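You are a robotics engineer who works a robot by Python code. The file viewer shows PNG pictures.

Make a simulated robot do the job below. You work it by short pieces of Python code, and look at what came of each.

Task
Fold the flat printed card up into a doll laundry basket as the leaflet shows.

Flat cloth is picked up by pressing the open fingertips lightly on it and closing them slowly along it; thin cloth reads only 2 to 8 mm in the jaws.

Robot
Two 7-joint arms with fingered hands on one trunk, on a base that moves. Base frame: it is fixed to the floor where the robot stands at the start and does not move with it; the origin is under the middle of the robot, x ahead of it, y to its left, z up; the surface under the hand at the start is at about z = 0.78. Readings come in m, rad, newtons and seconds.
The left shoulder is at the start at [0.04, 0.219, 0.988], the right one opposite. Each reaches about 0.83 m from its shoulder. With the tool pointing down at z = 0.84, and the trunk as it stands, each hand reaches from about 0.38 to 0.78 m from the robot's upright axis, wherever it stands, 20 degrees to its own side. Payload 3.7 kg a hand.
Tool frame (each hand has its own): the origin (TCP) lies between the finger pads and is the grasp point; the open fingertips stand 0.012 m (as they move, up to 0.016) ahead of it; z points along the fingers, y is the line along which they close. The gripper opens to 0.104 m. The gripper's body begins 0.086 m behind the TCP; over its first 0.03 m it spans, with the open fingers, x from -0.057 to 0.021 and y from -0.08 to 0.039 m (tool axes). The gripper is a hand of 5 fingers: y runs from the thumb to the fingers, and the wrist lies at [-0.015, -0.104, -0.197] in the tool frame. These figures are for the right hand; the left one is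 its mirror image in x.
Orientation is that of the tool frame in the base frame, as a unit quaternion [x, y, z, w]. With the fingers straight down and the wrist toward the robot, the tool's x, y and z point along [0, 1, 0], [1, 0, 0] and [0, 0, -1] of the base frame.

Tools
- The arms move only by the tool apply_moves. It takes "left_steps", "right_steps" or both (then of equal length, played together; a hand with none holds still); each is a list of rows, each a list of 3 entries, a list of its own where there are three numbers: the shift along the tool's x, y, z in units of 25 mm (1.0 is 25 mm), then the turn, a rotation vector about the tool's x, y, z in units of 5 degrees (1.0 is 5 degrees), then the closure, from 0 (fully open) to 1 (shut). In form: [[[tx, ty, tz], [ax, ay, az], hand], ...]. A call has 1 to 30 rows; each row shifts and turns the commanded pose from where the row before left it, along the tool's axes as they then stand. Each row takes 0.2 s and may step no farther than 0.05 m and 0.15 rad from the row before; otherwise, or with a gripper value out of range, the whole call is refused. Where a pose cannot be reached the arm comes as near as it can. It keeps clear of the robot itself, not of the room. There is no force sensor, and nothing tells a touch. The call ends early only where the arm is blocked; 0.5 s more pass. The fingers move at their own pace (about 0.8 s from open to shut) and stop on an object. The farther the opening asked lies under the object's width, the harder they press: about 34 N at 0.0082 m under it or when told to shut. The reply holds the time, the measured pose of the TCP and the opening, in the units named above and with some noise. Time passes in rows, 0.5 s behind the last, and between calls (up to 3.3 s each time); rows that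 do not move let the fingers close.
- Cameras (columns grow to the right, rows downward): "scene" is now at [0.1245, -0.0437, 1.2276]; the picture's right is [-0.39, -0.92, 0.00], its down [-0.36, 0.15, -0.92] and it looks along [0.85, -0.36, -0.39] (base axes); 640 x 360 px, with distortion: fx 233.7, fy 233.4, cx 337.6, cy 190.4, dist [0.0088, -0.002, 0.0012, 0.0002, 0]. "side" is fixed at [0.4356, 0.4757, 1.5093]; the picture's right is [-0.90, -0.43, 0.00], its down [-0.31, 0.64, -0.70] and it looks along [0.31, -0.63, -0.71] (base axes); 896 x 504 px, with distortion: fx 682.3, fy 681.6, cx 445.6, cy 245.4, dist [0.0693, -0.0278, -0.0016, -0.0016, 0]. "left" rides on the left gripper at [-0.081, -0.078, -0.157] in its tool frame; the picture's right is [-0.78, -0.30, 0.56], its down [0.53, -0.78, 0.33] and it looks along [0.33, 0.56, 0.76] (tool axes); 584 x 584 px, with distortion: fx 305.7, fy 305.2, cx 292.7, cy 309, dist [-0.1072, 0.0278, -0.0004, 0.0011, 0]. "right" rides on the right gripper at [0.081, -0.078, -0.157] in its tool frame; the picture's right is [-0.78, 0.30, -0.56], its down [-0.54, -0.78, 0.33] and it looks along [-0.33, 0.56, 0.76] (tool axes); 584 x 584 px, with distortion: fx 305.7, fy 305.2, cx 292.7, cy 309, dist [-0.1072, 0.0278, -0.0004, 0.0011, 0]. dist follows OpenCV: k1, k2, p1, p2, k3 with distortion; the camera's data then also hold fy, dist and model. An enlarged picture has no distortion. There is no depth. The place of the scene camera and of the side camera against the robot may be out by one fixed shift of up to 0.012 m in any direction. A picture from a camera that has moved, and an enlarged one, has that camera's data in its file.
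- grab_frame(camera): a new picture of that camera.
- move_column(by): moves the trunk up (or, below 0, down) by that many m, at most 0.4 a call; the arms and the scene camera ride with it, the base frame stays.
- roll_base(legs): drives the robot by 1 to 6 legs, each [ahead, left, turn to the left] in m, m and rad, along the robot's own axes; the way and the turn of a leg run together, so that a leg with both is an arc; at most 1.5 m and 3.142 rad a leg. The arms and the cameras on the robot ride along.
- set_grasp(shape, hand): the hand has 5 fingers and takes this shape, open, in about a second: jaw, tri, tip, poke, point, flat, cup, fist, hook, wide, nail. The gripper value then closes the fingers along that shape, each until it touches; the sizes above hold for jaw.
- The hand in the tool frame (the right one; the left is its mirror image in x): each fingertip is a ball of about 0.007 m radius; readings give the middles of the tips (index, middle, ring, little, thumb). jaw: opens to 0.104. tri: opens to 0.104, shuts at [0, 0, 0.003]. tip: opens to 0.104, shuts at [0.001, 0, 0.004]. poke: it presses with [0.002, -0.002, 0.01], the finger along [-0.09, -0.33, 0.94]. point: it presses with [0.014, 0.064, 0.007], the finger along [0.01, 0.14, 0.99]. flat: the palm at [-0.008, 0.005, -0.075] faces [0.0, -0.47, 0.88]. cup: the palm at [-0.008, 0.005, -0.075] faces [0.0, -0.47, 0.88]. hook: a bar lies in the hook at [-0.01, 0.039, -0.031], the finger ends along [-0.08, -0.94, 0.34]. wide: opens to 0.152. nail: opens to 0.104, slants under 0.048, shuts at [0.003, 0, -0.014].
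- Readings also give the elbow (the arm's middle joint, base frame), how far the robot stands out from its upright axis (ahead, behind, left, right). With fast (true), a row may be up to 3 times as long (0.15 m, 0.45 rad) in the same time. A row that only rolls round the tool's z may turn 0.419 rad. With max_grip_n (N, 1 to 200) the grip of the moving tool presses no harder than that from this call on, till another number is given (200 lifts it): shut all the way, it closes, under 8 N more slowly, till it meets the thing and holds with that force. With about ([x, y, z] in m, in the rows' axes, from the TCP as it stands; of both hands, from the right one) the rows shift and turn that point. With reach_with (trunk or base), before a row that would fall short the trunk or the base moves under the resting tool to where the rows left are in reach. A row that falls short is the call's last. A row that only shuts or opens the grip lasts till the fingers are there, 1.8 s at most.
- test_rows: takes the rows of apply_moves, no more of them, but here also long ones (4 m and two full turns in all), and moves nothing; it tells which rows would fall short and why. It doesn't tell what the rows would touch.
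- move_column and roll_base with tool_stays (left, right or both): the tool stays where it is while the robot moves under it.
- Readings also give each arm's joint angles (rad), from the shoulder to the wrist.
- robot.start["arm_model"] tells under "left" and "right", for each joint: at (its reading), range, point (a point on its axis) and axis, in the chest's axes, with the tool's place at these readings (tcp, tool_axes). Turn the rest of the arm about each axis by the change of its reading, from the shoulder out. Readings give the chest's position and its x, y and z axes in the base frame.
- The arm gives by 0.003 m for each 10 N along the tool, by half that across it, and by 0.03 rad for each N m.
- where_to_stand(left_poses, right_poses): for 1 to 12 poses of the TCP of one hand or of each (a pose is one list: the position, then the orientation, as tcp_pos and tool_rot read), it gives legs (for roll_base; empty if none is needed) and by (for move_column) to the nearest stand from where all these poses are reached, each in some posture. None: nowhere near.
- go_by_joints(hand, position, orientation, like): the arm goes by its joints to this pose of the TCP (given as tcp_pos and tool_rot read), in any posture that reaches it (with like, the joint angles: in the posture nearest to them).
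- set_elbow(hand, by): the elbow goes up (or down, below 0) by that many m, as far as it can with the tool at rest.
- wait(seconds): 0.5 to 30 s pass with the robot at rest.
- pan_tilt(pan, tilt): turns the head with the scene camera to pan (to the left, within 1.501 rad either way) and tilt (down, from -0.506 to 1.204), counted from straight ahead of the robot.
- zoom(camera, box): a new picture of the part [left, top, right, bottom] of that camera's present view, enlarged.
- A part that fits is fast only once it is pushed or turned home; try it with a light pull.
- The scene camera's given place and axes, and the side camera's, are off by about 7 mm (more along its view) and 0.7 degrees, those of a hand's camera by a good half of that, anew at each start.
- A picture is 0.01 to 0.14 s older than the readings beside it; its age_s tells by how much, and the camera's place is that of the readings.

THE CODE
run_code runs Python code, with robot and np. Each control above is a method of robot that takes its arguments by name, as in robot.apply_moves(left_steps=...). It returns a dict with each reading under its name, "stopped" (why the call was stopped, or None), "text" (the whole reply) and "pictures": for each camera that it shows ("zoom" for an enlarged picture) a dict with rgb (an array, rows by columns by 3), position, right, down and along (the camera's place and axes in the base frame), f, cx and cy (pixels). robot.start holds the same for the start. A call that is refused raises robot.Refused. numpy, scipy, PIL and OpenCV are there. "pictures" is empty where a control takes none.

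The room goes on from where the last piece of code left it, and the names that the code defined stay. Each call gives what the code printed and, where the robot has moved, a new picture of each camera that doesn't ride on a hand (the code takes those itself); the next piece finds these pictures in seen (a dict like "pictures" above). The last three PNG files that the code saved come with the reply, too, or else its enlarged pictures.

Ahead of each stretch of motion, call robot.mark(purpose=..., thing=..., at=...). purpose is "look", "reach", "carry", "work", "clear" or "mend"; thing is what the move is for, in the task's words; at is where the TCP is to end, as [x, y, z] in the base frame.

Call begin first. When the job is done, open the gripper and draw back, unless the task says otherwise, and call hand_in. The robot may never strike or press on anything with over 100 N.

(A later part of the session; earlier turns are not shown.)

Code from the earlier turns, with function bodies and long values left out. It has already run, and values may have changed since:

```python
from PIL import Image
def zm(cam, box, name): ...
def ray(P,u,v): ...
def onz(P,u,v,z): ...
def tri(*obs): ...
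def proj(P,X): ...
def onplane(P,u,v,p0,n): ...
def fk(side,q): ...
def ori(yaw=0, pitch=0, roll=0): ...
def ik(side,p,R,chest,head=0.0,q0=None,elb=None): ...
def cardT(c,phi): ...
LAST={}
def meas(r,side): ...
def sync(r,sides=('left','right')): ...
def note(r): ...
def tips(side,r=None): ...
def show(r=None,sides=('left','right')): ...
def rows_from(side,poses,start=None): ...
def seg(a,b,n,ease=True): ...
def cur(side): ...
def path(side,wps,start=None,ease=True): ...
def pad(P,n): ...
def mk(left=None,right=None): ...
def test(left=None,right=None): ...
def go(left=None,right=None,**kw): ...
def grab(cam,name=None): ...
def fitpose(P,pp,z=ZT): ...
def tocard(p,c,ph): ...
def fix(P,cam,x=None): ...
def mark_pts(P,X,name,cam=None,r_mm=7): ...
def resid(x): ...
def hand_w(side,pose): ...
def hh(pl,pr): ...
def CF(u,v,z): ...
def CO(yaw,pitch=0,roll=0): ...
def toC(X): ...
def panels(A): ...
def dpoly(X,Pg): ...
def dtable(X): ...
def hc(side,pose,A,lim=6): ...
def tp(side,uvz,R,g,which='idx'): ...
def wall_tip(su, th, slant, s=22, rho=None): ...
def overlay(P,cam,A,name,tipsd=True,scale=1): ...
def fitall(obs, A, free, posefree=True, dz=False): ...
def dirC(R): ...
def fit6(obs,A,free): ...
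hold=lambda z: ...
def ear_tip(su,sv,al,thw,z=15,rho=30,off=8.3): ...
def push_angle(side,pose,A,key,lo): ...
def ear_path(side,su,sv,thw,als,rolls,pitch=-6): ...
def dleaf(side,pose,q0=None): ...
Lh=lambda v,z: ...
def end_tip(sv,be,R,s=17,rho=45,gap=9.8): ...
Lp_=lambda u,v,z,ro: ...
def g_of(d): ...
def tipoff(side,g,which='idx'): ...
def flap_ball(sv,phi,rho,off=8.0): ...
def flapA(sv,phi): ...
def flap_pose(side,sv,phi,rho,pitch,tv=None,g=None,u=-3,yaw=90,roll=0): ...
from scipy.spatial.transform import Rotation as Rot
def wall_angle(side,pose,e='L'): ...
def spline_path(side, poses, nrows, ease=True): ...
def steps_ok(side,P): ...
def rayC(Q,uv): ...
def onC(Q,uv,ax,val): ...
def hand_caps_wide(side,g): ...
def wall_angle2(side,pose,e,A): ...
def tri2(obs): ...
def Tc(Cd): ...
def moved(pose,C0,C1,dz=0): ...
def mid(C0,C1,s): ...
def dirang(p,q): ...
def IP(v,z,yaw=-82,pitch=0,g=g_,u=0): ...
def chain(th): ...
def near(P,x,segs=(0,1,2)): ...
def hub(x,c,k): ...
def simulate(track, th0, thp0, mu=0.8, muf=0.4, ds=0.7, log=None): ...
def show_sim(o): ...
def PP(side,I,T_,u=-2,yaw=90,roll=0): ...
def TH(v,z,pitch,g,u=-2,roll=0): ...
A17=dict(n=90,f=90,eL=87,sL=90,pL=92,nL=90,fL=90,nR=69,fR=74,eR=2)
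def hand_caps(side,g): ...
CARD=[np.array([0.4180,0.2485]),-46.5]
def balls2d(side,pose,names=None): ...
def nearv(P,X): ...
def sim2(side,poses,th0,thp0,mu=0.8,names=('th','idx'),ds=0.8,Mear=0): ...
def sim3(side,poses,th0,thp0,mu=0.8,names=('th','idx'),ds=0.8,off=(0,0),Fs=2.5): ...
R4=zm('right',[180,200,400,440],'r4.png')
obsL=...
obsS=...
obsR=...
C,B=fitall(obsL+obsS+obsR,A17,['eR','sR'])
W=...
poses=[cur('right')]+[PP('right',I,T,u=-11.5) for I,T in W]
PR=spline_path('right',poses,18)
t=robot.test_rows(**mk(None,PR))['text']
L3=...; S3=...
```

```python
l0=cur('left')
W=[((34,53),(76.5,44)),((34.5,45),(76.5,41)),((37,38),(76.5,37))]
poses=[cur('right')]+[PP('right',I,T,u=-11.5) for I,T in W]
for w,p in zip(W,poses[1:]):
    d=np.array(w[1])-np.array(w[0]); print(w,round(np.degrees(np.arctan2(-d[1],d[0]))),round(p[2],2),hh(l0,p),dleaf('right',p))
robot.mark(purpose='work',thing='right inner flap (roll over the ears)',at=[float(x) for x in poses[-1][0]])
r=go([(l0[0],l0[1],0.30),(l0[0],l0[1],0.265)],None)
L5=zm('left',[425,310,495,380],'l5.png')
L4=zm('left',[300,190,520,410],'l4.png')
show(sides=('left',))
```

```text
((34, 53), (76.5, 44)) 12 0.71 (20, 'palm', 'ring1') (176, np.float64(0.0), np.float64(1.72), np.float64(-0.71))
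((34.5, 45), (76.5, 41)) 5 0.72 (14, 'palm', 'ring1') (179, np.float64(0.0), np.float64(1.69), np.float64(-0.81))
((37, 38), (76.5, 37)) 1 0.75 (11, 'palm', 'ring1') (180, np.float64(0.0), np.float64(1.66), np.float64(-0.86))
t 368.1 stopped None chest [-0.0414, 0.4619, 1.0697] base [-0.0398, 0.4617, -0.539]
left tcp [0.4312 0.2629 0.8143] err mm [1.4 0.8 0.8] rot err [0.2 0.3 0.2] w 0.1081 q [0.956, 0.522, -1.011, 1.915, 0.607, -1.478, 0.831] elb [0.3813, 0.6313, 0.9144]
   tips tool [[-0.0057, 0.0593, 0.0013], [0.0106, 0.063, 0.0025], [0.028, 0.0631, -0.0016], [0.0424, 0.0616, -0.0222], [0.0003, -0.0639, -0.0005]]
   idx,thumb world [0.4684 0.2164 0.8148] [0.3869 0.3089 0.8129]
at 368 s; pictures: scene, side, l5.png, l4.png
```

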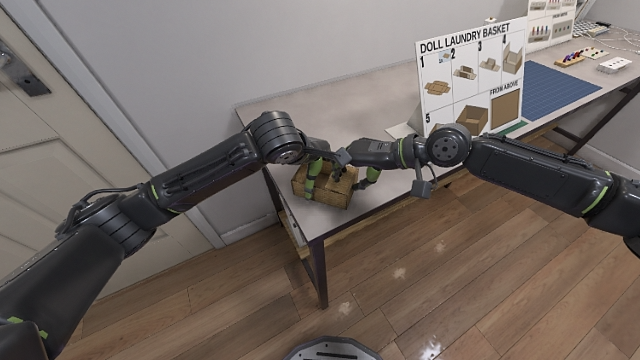

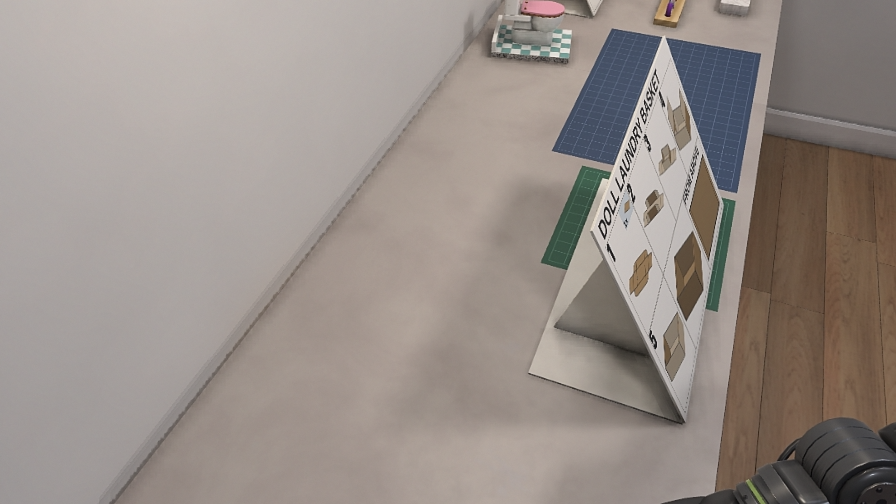

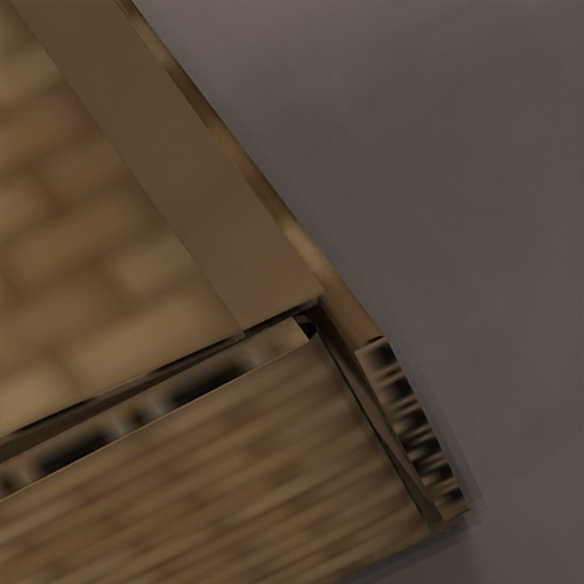

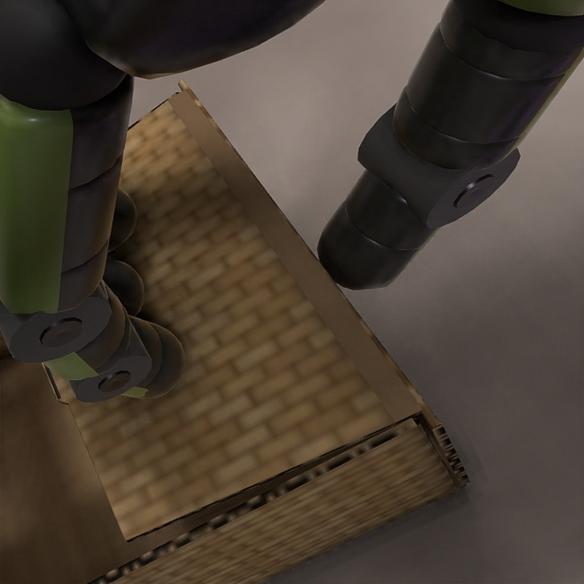

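```python
Q=fix(L5,'left')
print('strip edge',onC(Q,(243,331),2,52.3),onC(Q,(320,297),2,52.3),'flap edge',onC(Q,(0,437),2,52.3))
print('end wall corner',onC(Q,(357,350),2,51.5),onC(Q,(385,337),2,51.5),'foot',onC(Q,(470,510),2,-0.5))
print('side wall inner',onC(Q,(292,316),2,49.25),onC(Q,(0,470),2,49.25),'outer',onC(Q,(308,339),2,49.25),'foot',onC(Q,(432,530),2,-0.5))
L6=zm('left',[340,200,400,260],'l6.png')
S5=zm('scene',[320,155,365,205],'s5.png')
R5=zm('right',[220,290,310,380],'r5.png')
```

```text
strip edge [-46.4 -63.   52.3] [-46.6 -67.1  52.3] flap edge [-45.6 -49.4  52.3]
end wall corner [-49.6 -67.1  51.5] [-49.6 -68.6  51.5] foot [-48.8 -68.8  -0.5]
side wall inner [-45.9 -65.5  49.2] [-46.4 -48.2  49.2] outer [-47.4 -65.5  49.2] foot [-49.  -66.1  -0.5]
at 368 s; pictures: l6.png, s5.png, r5.png
```

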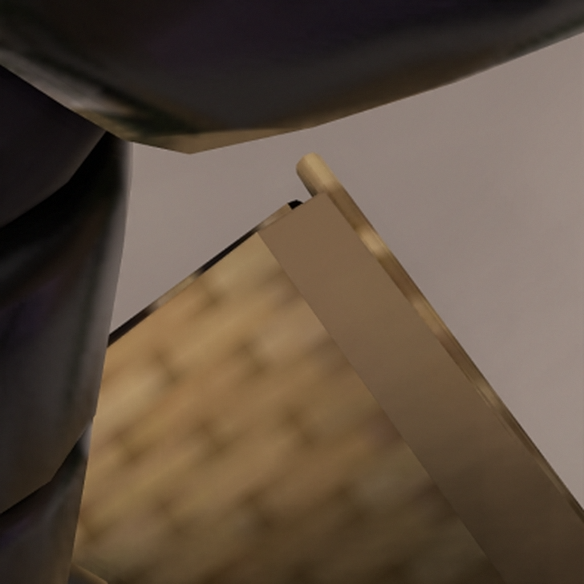

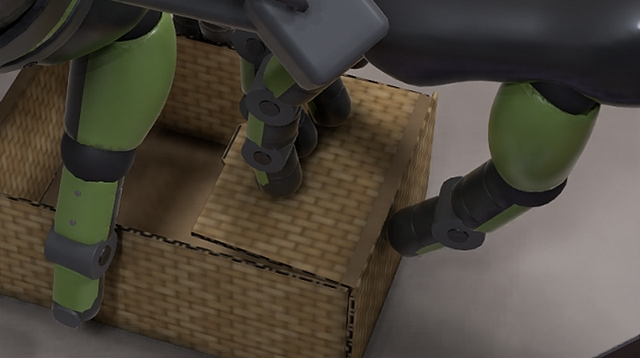

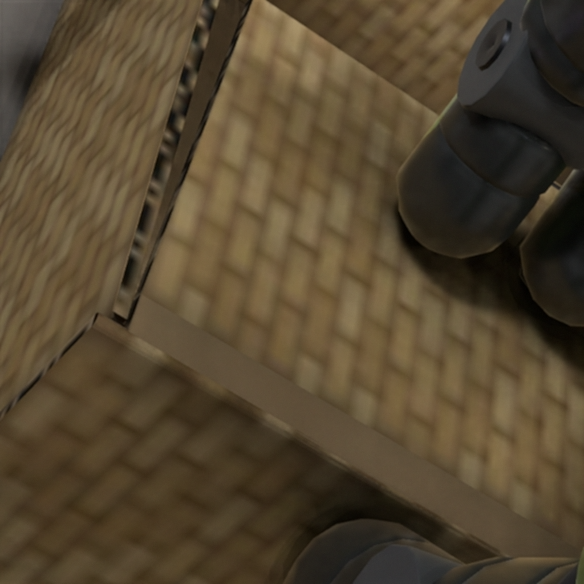

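```python
W=[((34.5,53),(76.5,43.5)),((35.5,45),(76.5,40)),((38,38),(76.5,35)),((42,32),(76.5,30.5))]
poses=[cur('right')]+[PP('right',I,T,u=-11.5) for I,T in W]
PR=spline_path('right',poses,12); print(steps_ok('right',PR),min(hh(cur('left'),p)[0] for p in PR))
robot.mark(purpose='work',thing='right inner flap (roll over the ears)',at=[float(x) for x in PR[-1][0]])
r=go(None,PR)
show(); print(toC(tips('right')))
S5=zm('scene',[290,150,380,215],'s5.png')
L4=zm('left',[280,190,520,430],'l4.png')
L5=zm('left',[425,310,495,380],'l5.png')
```

```text
[0.004 0.036] 16
t 370.9 stopped None chest [-0.0411, 0.4637, 1.0687] base [-0.0398, 0.4617, -0.539]
left tcp [0.4312 0.2632 0.8142] err mm [1.4 1.1 0.7] rot err [0.2 0.3 0.2] w 0.1093 q [0.958, 0.522, -1.011, 1.916, 0.609, -1.48, 0.831] elb [0.3807, 0.6339, 0.9131]
   tips tool [[-0.0057, 0.0593, 0.0013], [0.0106, 0.063, 0.0025], [0.0266, 0.0635, -0.001], [0.0424, 0.0616, -0.0222], [-0.0002, -0.0631, 0.0]]
   idx,thumb world [0.4684 0.2167 0.8147] [0.3871 0.3083 0.8123]
right tcp [0.3673 0.2181 0.8156] err mm [ 0.2  2.1 -1.2] rot err [ 0.3  0.1 -0.2] w 0.0236 q [1.438, 0.553, -1.578, 1.679, 1.595, -0.829, -0.229] elb [0.039, -0.0148, 1.0333]
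   tips tool [[0.0063, 0.0164, 0.0029], [-0.0113, 0.0192, 0.0043], [-0.0274, 0.0152, 0.0001], [-0.0431, 0.0167, -0.0117], [-0.0004, -0.0145, 0.0016]]
   idx,thumb world [0.375  0.234  0.8135] [0.3571 0.2079 0.8133]
[[-19.1112 -41.1688  31.9852]
 [ -1.5092 -38.3572  30.6348]
 [ 14.5971 -42.5915  34.573 ]
 [ 30.3538 -41.6796  46.3576]
 [-12.4993 -72.1147  31.8339]]
at 371 s; pictures: scene, side, s5.png, l4.png, l5.png
```

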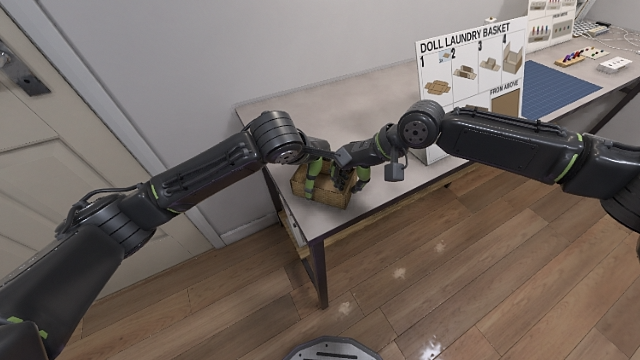

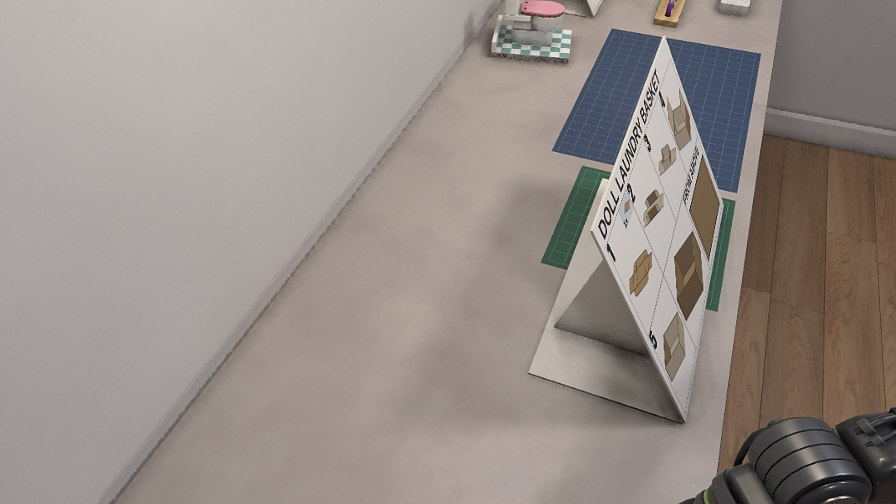

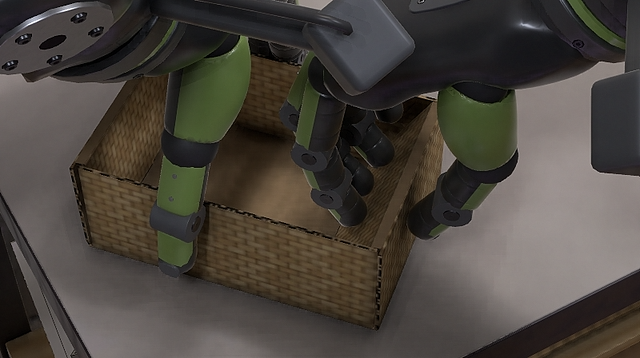

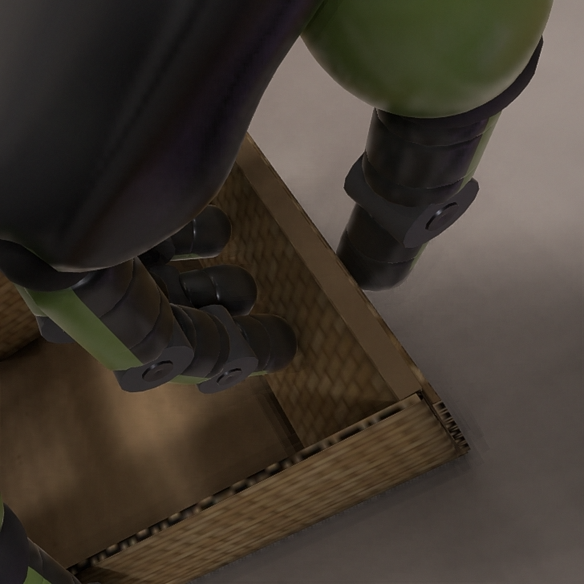

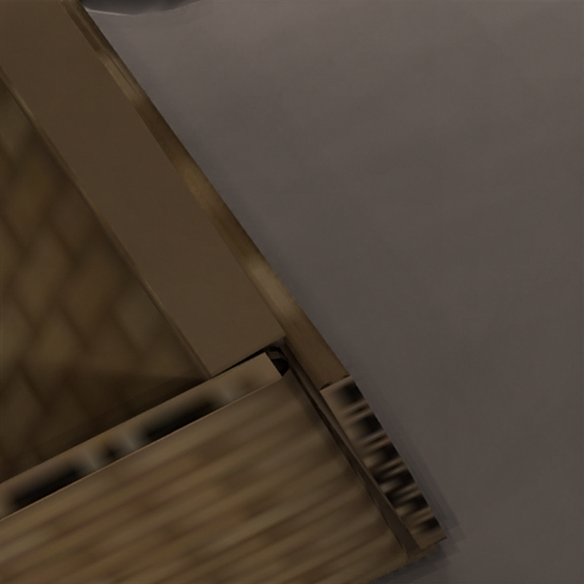

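```python
A17.update(eR=90,sR=90,pR=55,nR=90,fR=90,n=93.5,f=93)
obsL=[('left',L5,'eR',0,(438,542)),('left',L5,'eR',3,(338,383)),('left',L5,'sR',3,(217,378)),('left',L5,'n',3,(274,366)),('left',L4,'eR',2,(247,133))]
obsS=[('scene',S5,'eR',0,(376,330)),('scene',S5,'eR',3,(380,253)),('scene',S5,'floor',3,(91,246)),('scene',S5,'eR',2,(436,98))]
C,B=fitall(obsL+obsS,A17,['eR'])
fitall(obsS,A17,['eR'])
old=CARD; CARD=[C[0],C[1]]
print(toC(tips('right')),toC(cur('right')[0]),toC(np.array(LAST['right_tcp_pos'])))
Q=fix(L4,'left')
for a in (50,55,60,65):
    Pn=panels(dict(A17,pR=a))['pR']; print(a,np.round(proj(Q,np.array([CF(*(Pn[3]+(Pn[2]-Pn[3])*s)) for s in (0,0.15,0.3)]))).tolist())
CARD=old
```

```text
pose [415.8357 254.4344 -45.9272] {'eR': 90.8} res [  0.4   1.9  -0.5   1.1  -0.8   1.1   0.6   0.9 -10.7 -12.1  -0.7   2.9  -1.3   3.9  -0.3   2.3   3.6   3.1]
pose [419.0075 253.5011 -44.6853] {'eR': 91.8} res [ 0.1 -0.7 -1.4  0.2 -0.2  1.   1.4 -0.7]
[[-13.7528 -43.5485  31.9852]
 [  3.8765 -40.913   30.6348]
 [ 19.9396 -45.3081  34.573 ]
 [ 35.7046 -44.5538  46.3576]
 [ -7.4506 -74.559   31.8339]] [ -6.3234 -61.7755  35.2507] [ -7.6554 -60.144   34.1   ]
50 [[294.0, 494.0], [269.0, 449.0], [247.0, 406.0]]
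55 [[310.0, 490.0], [285.0, 444.0], [262.0, 402.0]]
60 [[326.0, 484.0], [301.0, 439.0], [277.0, 397.0]]
65 [[343.0, 478.0], [317.0, 434.0], [293.0, 392.0]]
at 371 s; pictures: none, as the robot has not moved
```

```python
C,B=fitall(obsL[:4]+obsS,A17,['eR'])
CARD=[C[0],C[1]]
print(toC(tips('right')),toC(cur('right')[0]),toC(np.array(LAST['right_tcp_pos'])))
for a in (50,55,60,65):
    Pn=panels(dict(A17,pR=a))['pR']; print(a,np.round(proj(Q,np.array([CF(*(Pn[3]+(Pn[2]-Pn[3])*s)) for s in (0,0.15,0.3)]))).tolist())
print(toC(tips('left')))
```

```text
pose [416.7073 254.3594 -44.9856] {'eR': 90.9} res [-0.8 -0.1 -1.7 -0.7 -1.8 -0.6 -0.5 -0.9  0.   1.5 -0.6  2.6 -0.3  2.7  2.7  1.5]
[[-15.1361 -43.8797  31.9852]
 [  2.5341 -41.5343  30.6348]
 [ 18.5229 -46.1928  34.573 ]
 [ 34.2981 -45.6977  46.3576]
 [ -9.3443 -74.9896  31.8339]] [ -8.0073 -62.2263  35.2507] [ -9.3122 -60.5731  34.1   ]
50 [[292.0, 490.0], [267.0, 445.0], [244.0, 403.0]]
55 [[308.0, 485.0], [282.0, 440.0], [259.0, 399.0]]
60 [[324.0, 479.0], [298.0, 435.0], [274.0, 394.0]]
65 [[340.0, 473.0], [314.0, 429.0], [289.0, 388.0]]
[[ 63.2211   9.9096  33.1683]
 [ 67.1991  26.1503  32.0582]
 [ 67.8351  42.147   35.5513]
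 [ 65.5442  58.0097  56.6657]
 [-59.0673  17.242   30.8269]]
at 371 s; pictures: none, as the robot has not moved
```

```python
RP=cur('right')[1]; RP2=CO(90,1.5,0)
from scipy.spatial.transform import Slerp
sl=Slerp([0,1],Rot.from_matrix([RP,RP2]))
rows=[(62.6,34.2,0.81),(63.2,33,0.83),(63.8,31.7,0.85),(64.4,30.4,0.87),(65,29.2,0.89),(65.6,28,0.91),(66,26.8,0.93),(66.3,25.6,0.95),(66.3,25,0.95)]
PR=[(CF(-8,-v,z),sl(min(1,(i+1)/7)).as_matrix(),g) for i,(v,z,g) in enumerate(rows)]
print(steps_ok('right',PR))
robot.mark(purpose='work',thing='right inner flap (tab into the floor slot)',at=[float(x) for x in PR[-1][0]])
r=go(None,PR,max_grip_n=12)
show(); print(toC(tips('right')))
S5=zm('scene',[290,150,380,215],'s5.png')
L4=zm('left',[280,190,520,430],'l4.png')
L5=zm('left',[425,310,495,380],'l5.png')
```

```text
[0.001 0.005]
t 373.3 stopped None chest [-0.0408, 0.4646, 1.0697] base [-0.0398, 0.4618, -0.539]
left tcp [0.431  0.2628 0.8135] err mm [1.2 0.7 0. ] rot err [0.2 0.3 0.2] w 0.109 q [0.958, 0.522, -1.011, 1.915, 0.609, -1.478, 0.829] elb [0.3807, 0.6339, 0.9131]
   tips tool [[-0.0063, 0.0584, 0.0025], [0.0106, 0.063, 0.0025], [0.0266, 0.0635, -0.001], [0.0424, 0.0616, -0.0222], [-0.0002, -0.0631, 0.0]]
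   idx,thumb world [0.4672 0.2165 0.8127] [0.3869 0.3079 0.8116]
right tcp [0.3659 0.2155 0.8129] err mm [1.7 2.4 6.4] rot err [ 0.6 -0.7 -0.3] w 0.0172 q [1.426, 0.552, -1.573, 1.665, 1.613, -0.834, -0.278] elb [0.042, -0.0146, 1.0293]
   tips tool [[0.0065, 0.0142, 0.0029], [-0.0107, 0.0146, 0.0031], [-0.0274, 0.0152, 0.0001], [-0.0431, 0.0124, -0.0122], [0.0003, -0.009, 0.0004]]
   idx,thumb world [0.3715 0.2302 0.8106] [0.3593 0.2094 0.8121]
[[-14.8847 -49.0587  29.0858]
 [  2.3176 -48.7409  28.9368]
 [ 19.0138 -48.3549  31.9925]
 [ 34.672  -51.751   44.1952]
 [ -8.8099 -72.3754  30.6219]]
at 373 s; pictures: scene, side, s5.png, l4.png, l5.png
```

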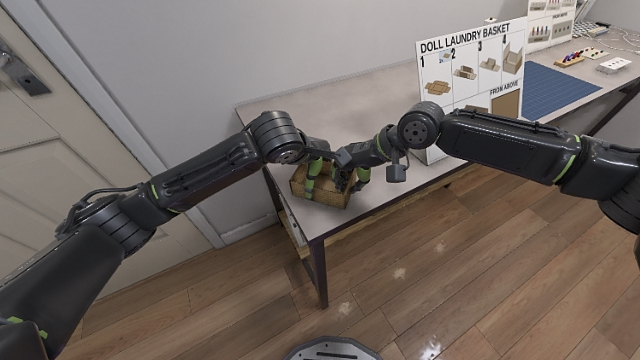

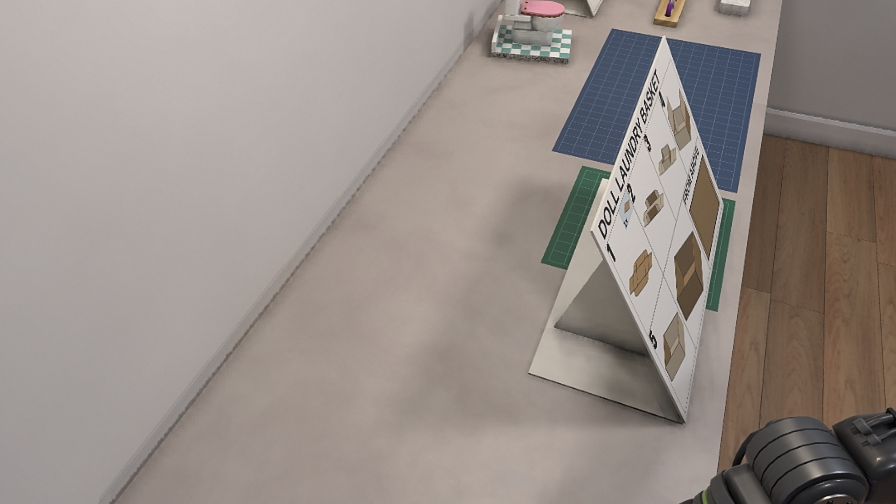

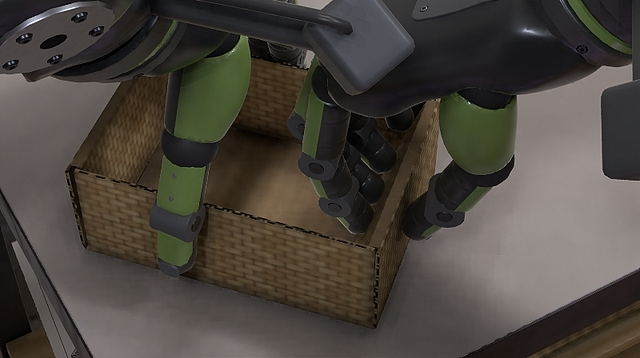

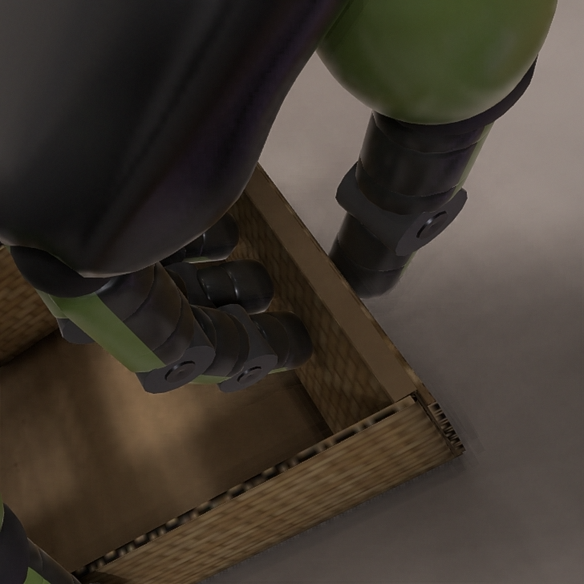

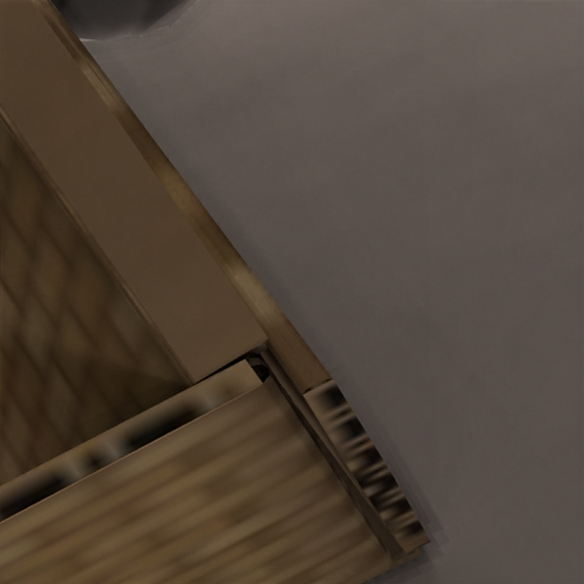

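```python
rows=[(65.8,27.5,0.95),(65.3,29.5,0.95),(65,31,0.95),(65,31.3,0.95),(65,31.3,0.95)]
PR=[(CF(-8,-v,z),RP2,g) for (v,z,g) in rows]
robot.mark(purpose='work',thing='right inner flap (tab into the floor slot)',at=[float(x) for x in PR[-1][0]])
r=go(None,PR,max_grip_n=12)
show(sides=('right',)); print(toC(tips('right')))
S5=zm('scene',[290,150,380,215],'s5.png')
L4=zm('left',[280,190,520,430],'l4.png')
L5=zm('left',[425,310,495,380],'l5.png')
```

```text
t 374.4 stopped None chest [-0.041, 0.463, 1.0685] base [-0.0398, 0.4617, -0.539]
right tcp [0.3661 0.2169 0.8147] err mm [1.  2.9 1.9] rot err [ 0.4 -0.3 -0.1] w 0.0163 q [1.429, 0.546, -1.571, 1.662, 1.614, -0.845, -0.274] elb [0.0416, -0.0144, 1.0303]
   tips tool [[0.0062, 0.0131, 0.0033], [-0.0103, 0.0143, 0.0024], [-0.0278, 0.0134, -0.0002], [-0.0431, 0.0124, -0.0122], [0.0001, -0.0103, 0.0021]]
   idx,thumb world [0.3711 0.2306 0.8119] [0.3588 0.2098 0.8122]
[[-15.4963 -49.0559  30.3569]
 [  1.0065 -47.9119  31.2779]
 [ 18.508  -48.9263  33.8249]
 [ 33.82   -50.3586  45.7657]
 [ -9.4308 -72.4923  30.7494]]
at 374 s; pictures: scene, side, s5.png, l4.png, l5.png
```

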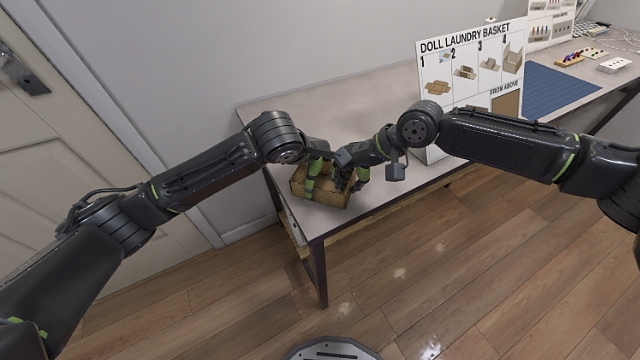

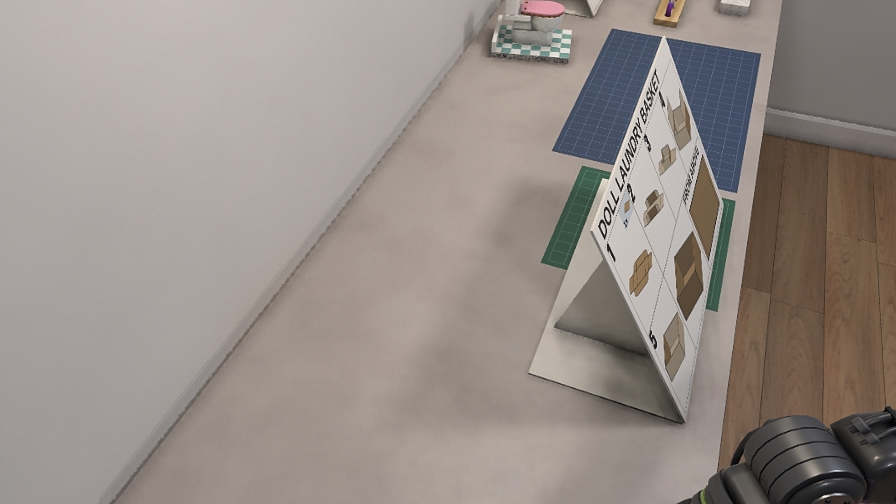

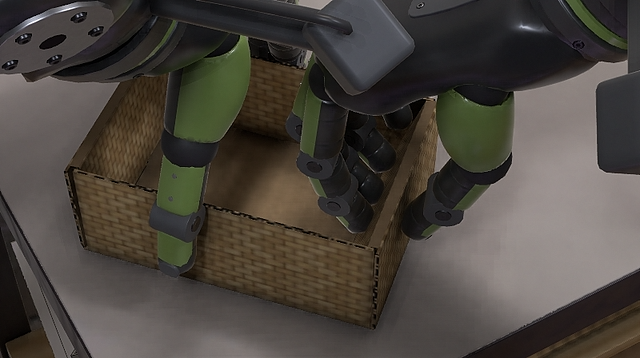

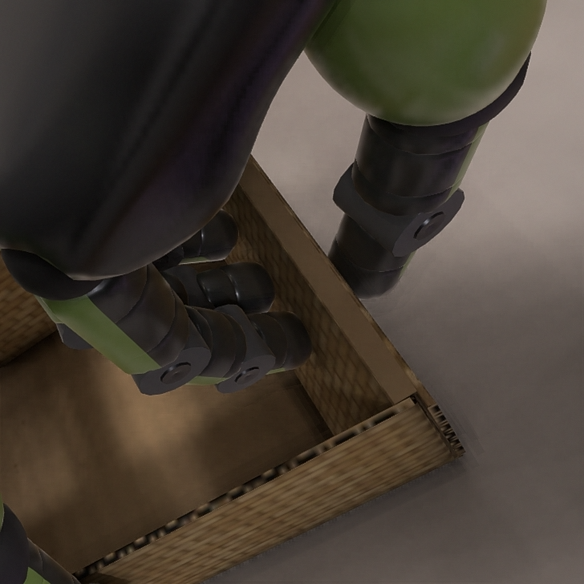

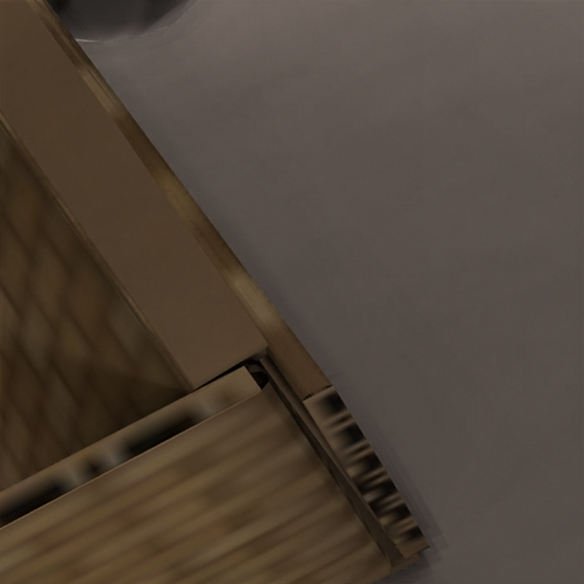

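```python
L6=zm('left',[370,320,450,400],'l6.png')
R3=robot.grab_frame(camera='right')['pictures']['right']; Image.fromarray(R3['rgb']).save('r3.png')
R5=zm('right',[215,235,315,335],'r5.png')
```

```text
at 374 s; pictures: l6.png, r3.png, r5.png
```

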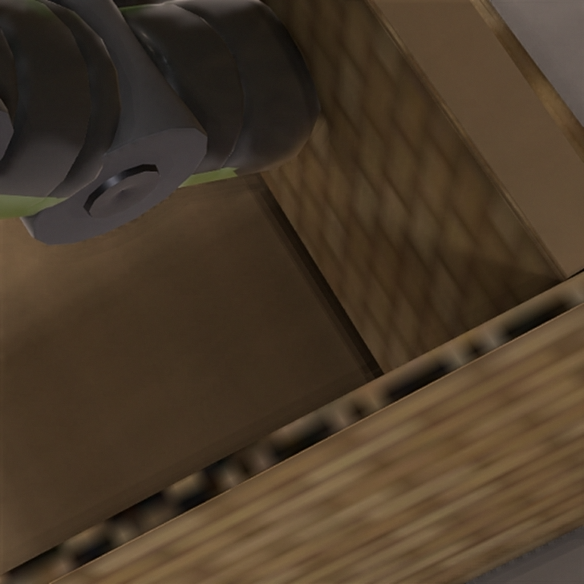

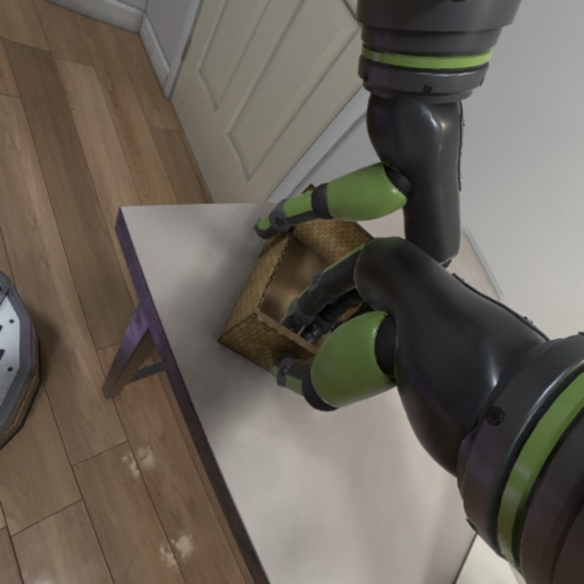

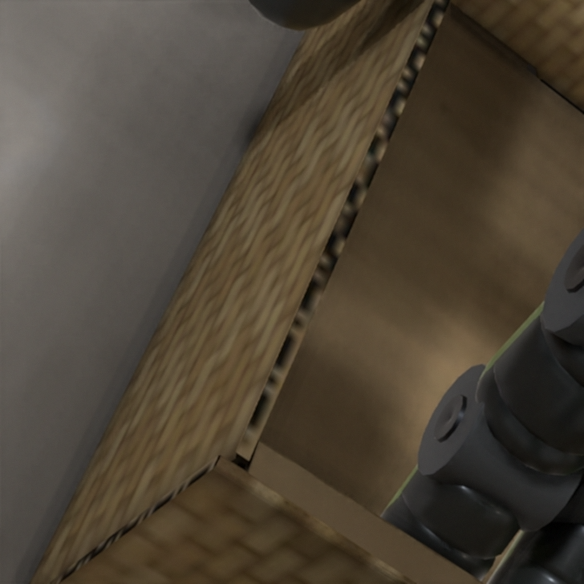

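```python
Q=fix(L6,'left'); Q5=fix(L5,'left')
print('foot edge',onC(Q,(262,178),2,2.5),onC(Q,(385,373),2,2.5))
print('root edge',onC(Q,(567,275),2,52),onC(Q,(377,3),2,52))
print('wall foot',onC(Q5,(427,546),2,-0.7),'wall top',onC(Q5,(305,399),2,51.5),onC(Q5,(332,386),2,51.5),'side wall top',onC(Q5,(245,367),2,49.25),onC(Q5,(262,389),2,49.25),'strip',onC(Q5,(195,389),2,52.3),onC(Q5,(267,348),2,52.3))
print('cam',toC(Q['position']))
Q=fix(R5,'right'); print(toC(Q['position']))
for uv in ((249,472),(261,443)): print(onC(Q,uv,0,-43.4))
for uv in ((250,458),(449,2)): print(onC(Q,uv,0,-43.4))
```

```text
foot edge [-11.5 -43.9   2.5] [-31.3 -44.    2.5]
root edge [-44.9 -61.   52. ] [-24.2 -61.   52. ]
wall foot [-47.1 -66.7  -0.7] wall top [-48.1 -65.1  51.5] [-48.1 -66.6  51.5] side wall top [-44.6 -63.6  49.2] [-46.  -63.7  49.2] strip [-45.2 -60.9  52.3] [-45.1 -65.1  52.3]
cam [-83.0881 -62.8705 188.4223]
[ -87.4469 -153.4113  189.9042]
[-43.4 -61.   46. ]
[-43.4 -57.2  45.8]
[-43.4 -58.5  44.4]
[-43.4  15.3  43.9]
at 374 s; pictures: none, as the robot has not moved
```

```python
rows=[(65.3,31,0.97),(65.6,30.7,0.99),(66,30.4,1.0),(66,30.2,1.0),(66,30.2,1.0)]
PR=[(CF(-8,-v,z),CO(90,1.5-0.5*i,0),g) for i,(v,z,g) in enumerate(rows)]
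robot.mark(purpose='work',thing='right inner flap (tab into the floor slot)',at=[float(x) for x in PR[-1][0]])
r=go(None,PR,max_grip_n=22)
show(sides=('right',)); print(toC(tips('right')))
S5=zm('scene',[290,150,380,215],'s5.png')
L6=zm('left',[370,310,460,400],'l6.png')
L5=zm('left',[425,310,495,380],'l5.png')
```

```text
t 375.7 stopped None chest [-0.0407, 0.463, 1.0685] base [-0.0398, 0.4617, -0.539]
right tcp [0.3637 0.216  0.8144] err mm [-0.7  2.7  2.7] rot err [ 0.5 -0.3 -0.1] w 0.0148 q [1.443, 0.534, -1.578, 1.656, 1.614, -0.876, -0.262] elb [0.0437, -0.015, 1.0331]
   tips tool [[0.0059, 0.0126, 0.0036], [-0.0105, 0.0132, 0.0033], [-0.0275, 0.0126, -0.001], [-0.0431, 0.0124, -0.0122], [-0.0002, -0.0103, 0.0005]]
   idx,thumb world [0.3685 0.2291 0.8108] [0.3565 0.2086 0.8139]
[[-16.2506 -51.9842  29.329 ]
 [  0.1516 -51.427   29.5868]
 [ 17.1612 -52.0757  33.8417]
 [ 32.7898 -52.3283  45.0007]
 [-10.2019 -74.9033  32.3884]]
at 376 s; pictures: scene, side, s5.png, l6.png, l5.png
```

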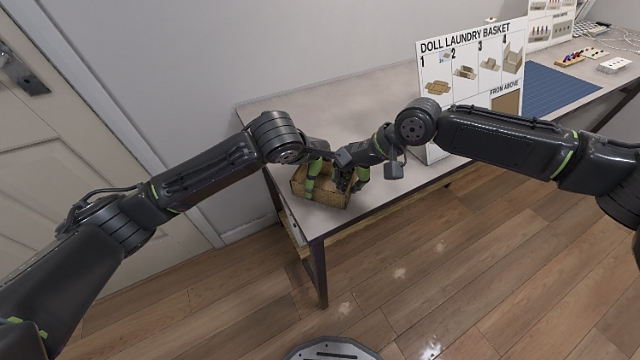

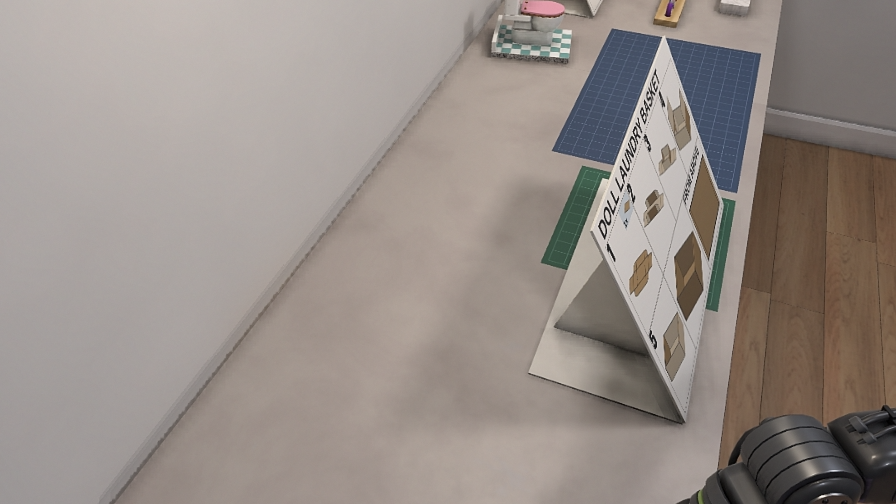

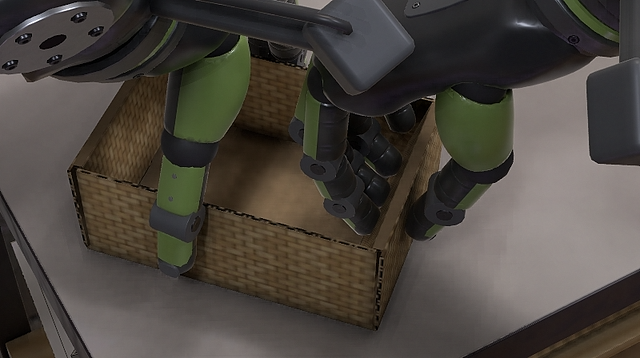

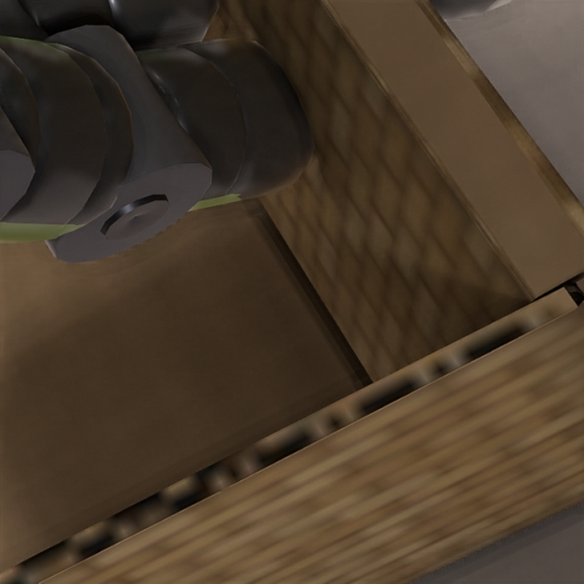

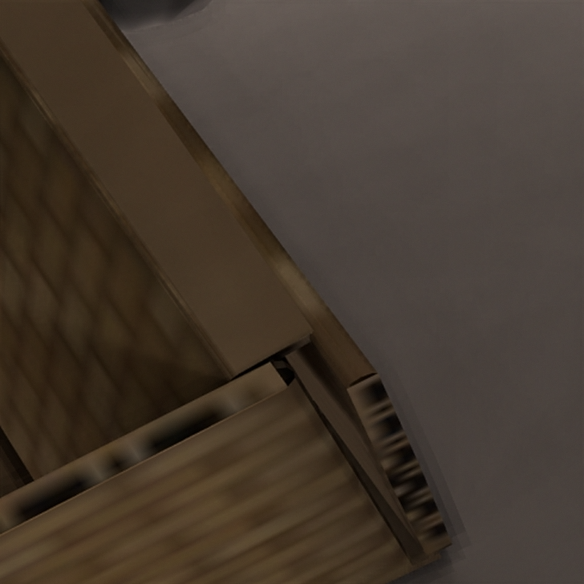

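```python
rows=[(64,31,0.90),(61.5,31,0.83),(60,29,0.79),(59.5,25,0.79),(59.5,21,0.79),(59.5,18,0.79),(59.5,16,0.79)]
PR=[(CF(-8,-v,z),CO(90,min(2,0.5*i),0),g) for i,(v,z,g) in enumerate(rows)]
print(hh(cur('left'),PR[-1]),hh(cur('left'),PR[3]),hc('right',PR[-1],dict(A17,pR=72)))
robot.mark(purpose='mend',thing='right inner flap (grip it lower, near the tab)',at=[float(x) for x in PR[-1][0]])
r=go(None,PR,max_grip_n=4)
show(sides=('right',)); print(toC(tips('right')))
S5=zm('scene',[290,150,380,215],'s5.png')
L6=zm('left',[350,300,460,410],'l6.png')
L5=zm('left',[425,310,495,380],'l5.png')
```

```text
(18, 'idx1', 'lit1') (14, 'palm', 'ring1') {'floor': ('mid3', 5.4), 'f': ('lit2', 0.2), 'table': ('th3', 5.3)}
t 377.6 stopped None chest [-0.0409, 0.4629, 1.0682] base [-0.0398, 0.4618, -0.539]
right tcp [0.3691 0.219  0.7989] err mm [0.1 1.1 1.4] rot err [ 0.2 -0.1 -0. ] w 0.0218 q [1.414, 0.529, -1.599, 1.637, 1.613, -0.808, -0.291] elb [0.0448, -0.0128, 1.0259]
   tips tool [[0.005, 0.0161, 0.0034], [-0.0115, 0.0161, 0.0027], [-0.0272, 0.0169, -0.0008], [-0.0417, 0.0157, -0.0118], [-0.0002, -0.0142, 0.0021]]
   idx,thumb world [0.377  0.234  0.7961] [0.3593 0.2089 0.7963]
[[-13.6659 -42.4413  14.6281]
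 [  2.8347 -42.4803  15.3136]
 [ 18.5381 -41.8274  18.8285]
 [ 33.0463 -43.4616  29.7616]
 [ -8.4879 -72.7726  14.7534]]
at 378 s; pictures: scene, side, s5.png, l6.png, l5.png
```

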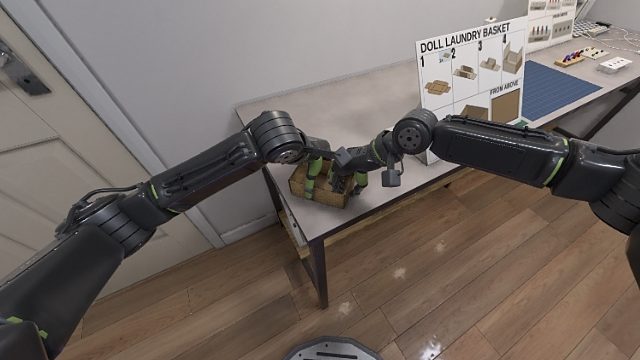

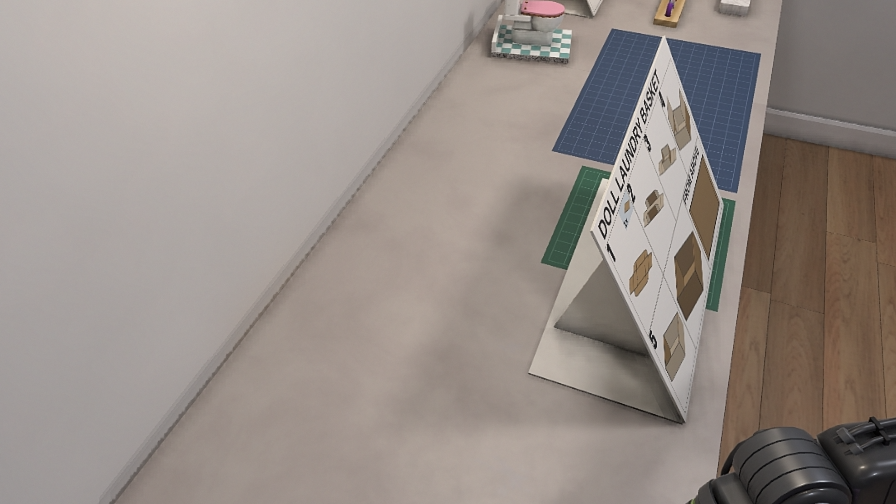

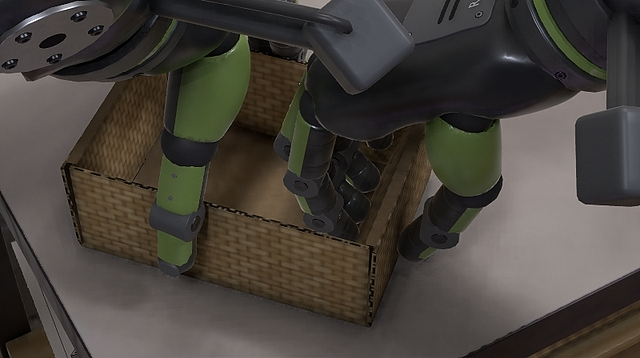

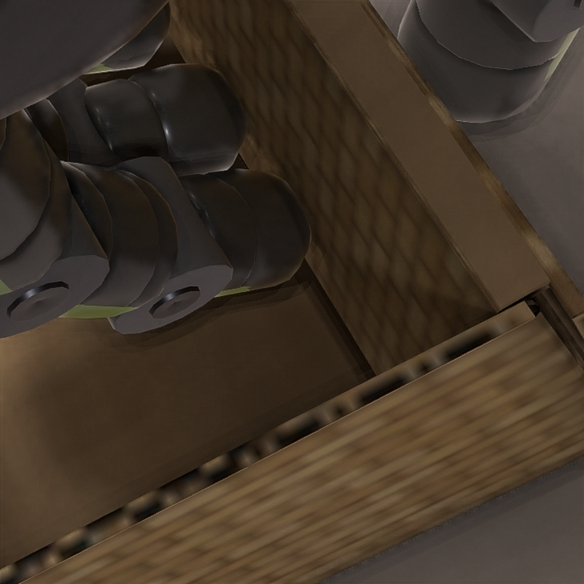

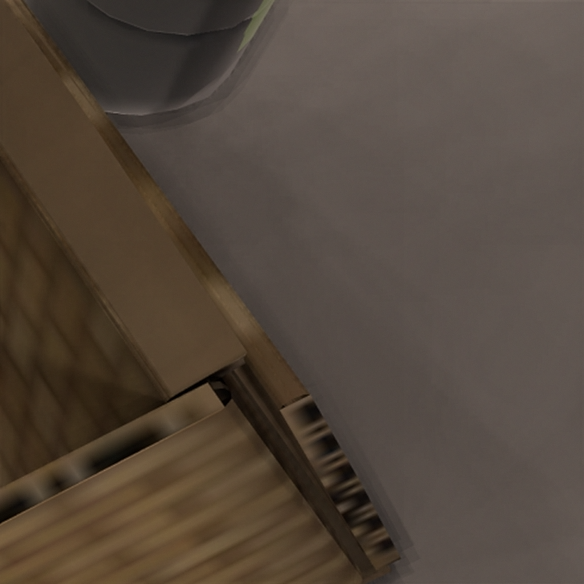

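```python
rows=[(60.3,16.4,0.82),(61.2,16.8,0.85),(62,17.1,0.88),(62.7,17.3,0.91),(63.2,17.4,0.94),(63.4,17.4,0.97),(63.4,17.4,0.97)]
PR=[(CF(-8,-v,z),CO(90,2,0),g) for i,(v,z,g) in enumerate(rows)]
robot.mark(purpose='work',thing='right inner flap (tab into the floor slot)',at=[float(x) for x in PR[-1][0]])
r=go(None,PR,max_grip_n=18)
show(sides=('right',)); print(toC(tips('right')))
S5=zm('scene',[290,150,380,215],'s5.png')
L6=zm('left',[350,300,460,410],'l6.png')
L5=zm('left',[425,310,495,380],'l5.png')
```

```text
t 380.2 stopped None chest [-0.0405, 0.4626, 1.0682] base [-0.0398, 0.4617, -0.539]
right tcp [0.3641 0.2174 0.7978] err mm [-2.1  2.2 -1.1] rot err [ 0.3  0.4 -0.1] w 0.0125 q [1.41, 0.543, -1.599, 1.651, 1.613, -0.812, -0.291] elb [0.038, -0.0128, 1.0259]
   tips tool [[0.0062, 0.0112, 0.0032], [-0.0106, 0.0111, 0.0021], [-0.0272, 0.012, -0.0009], [-0.0412, 0.0111, -0.012], [0.0002, -0.0051, 0.0007]]
   idx,thumb world [0.3677 0.2298 0.795 ] [0.3604 0.214  0.7969]
[[-17.286  -52.0203  13.526 ]
 [ -0.4784 -52.1806  14.4961]
 [ 16.1449 -51.4053  17.4003]
 [ 30.2256 -52.6985  28.3584]
 [-11.2942 -68.4036  15.43  ]]
at 380 s; pictures: scene, side, s5.png, l6.png, l5.png
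```

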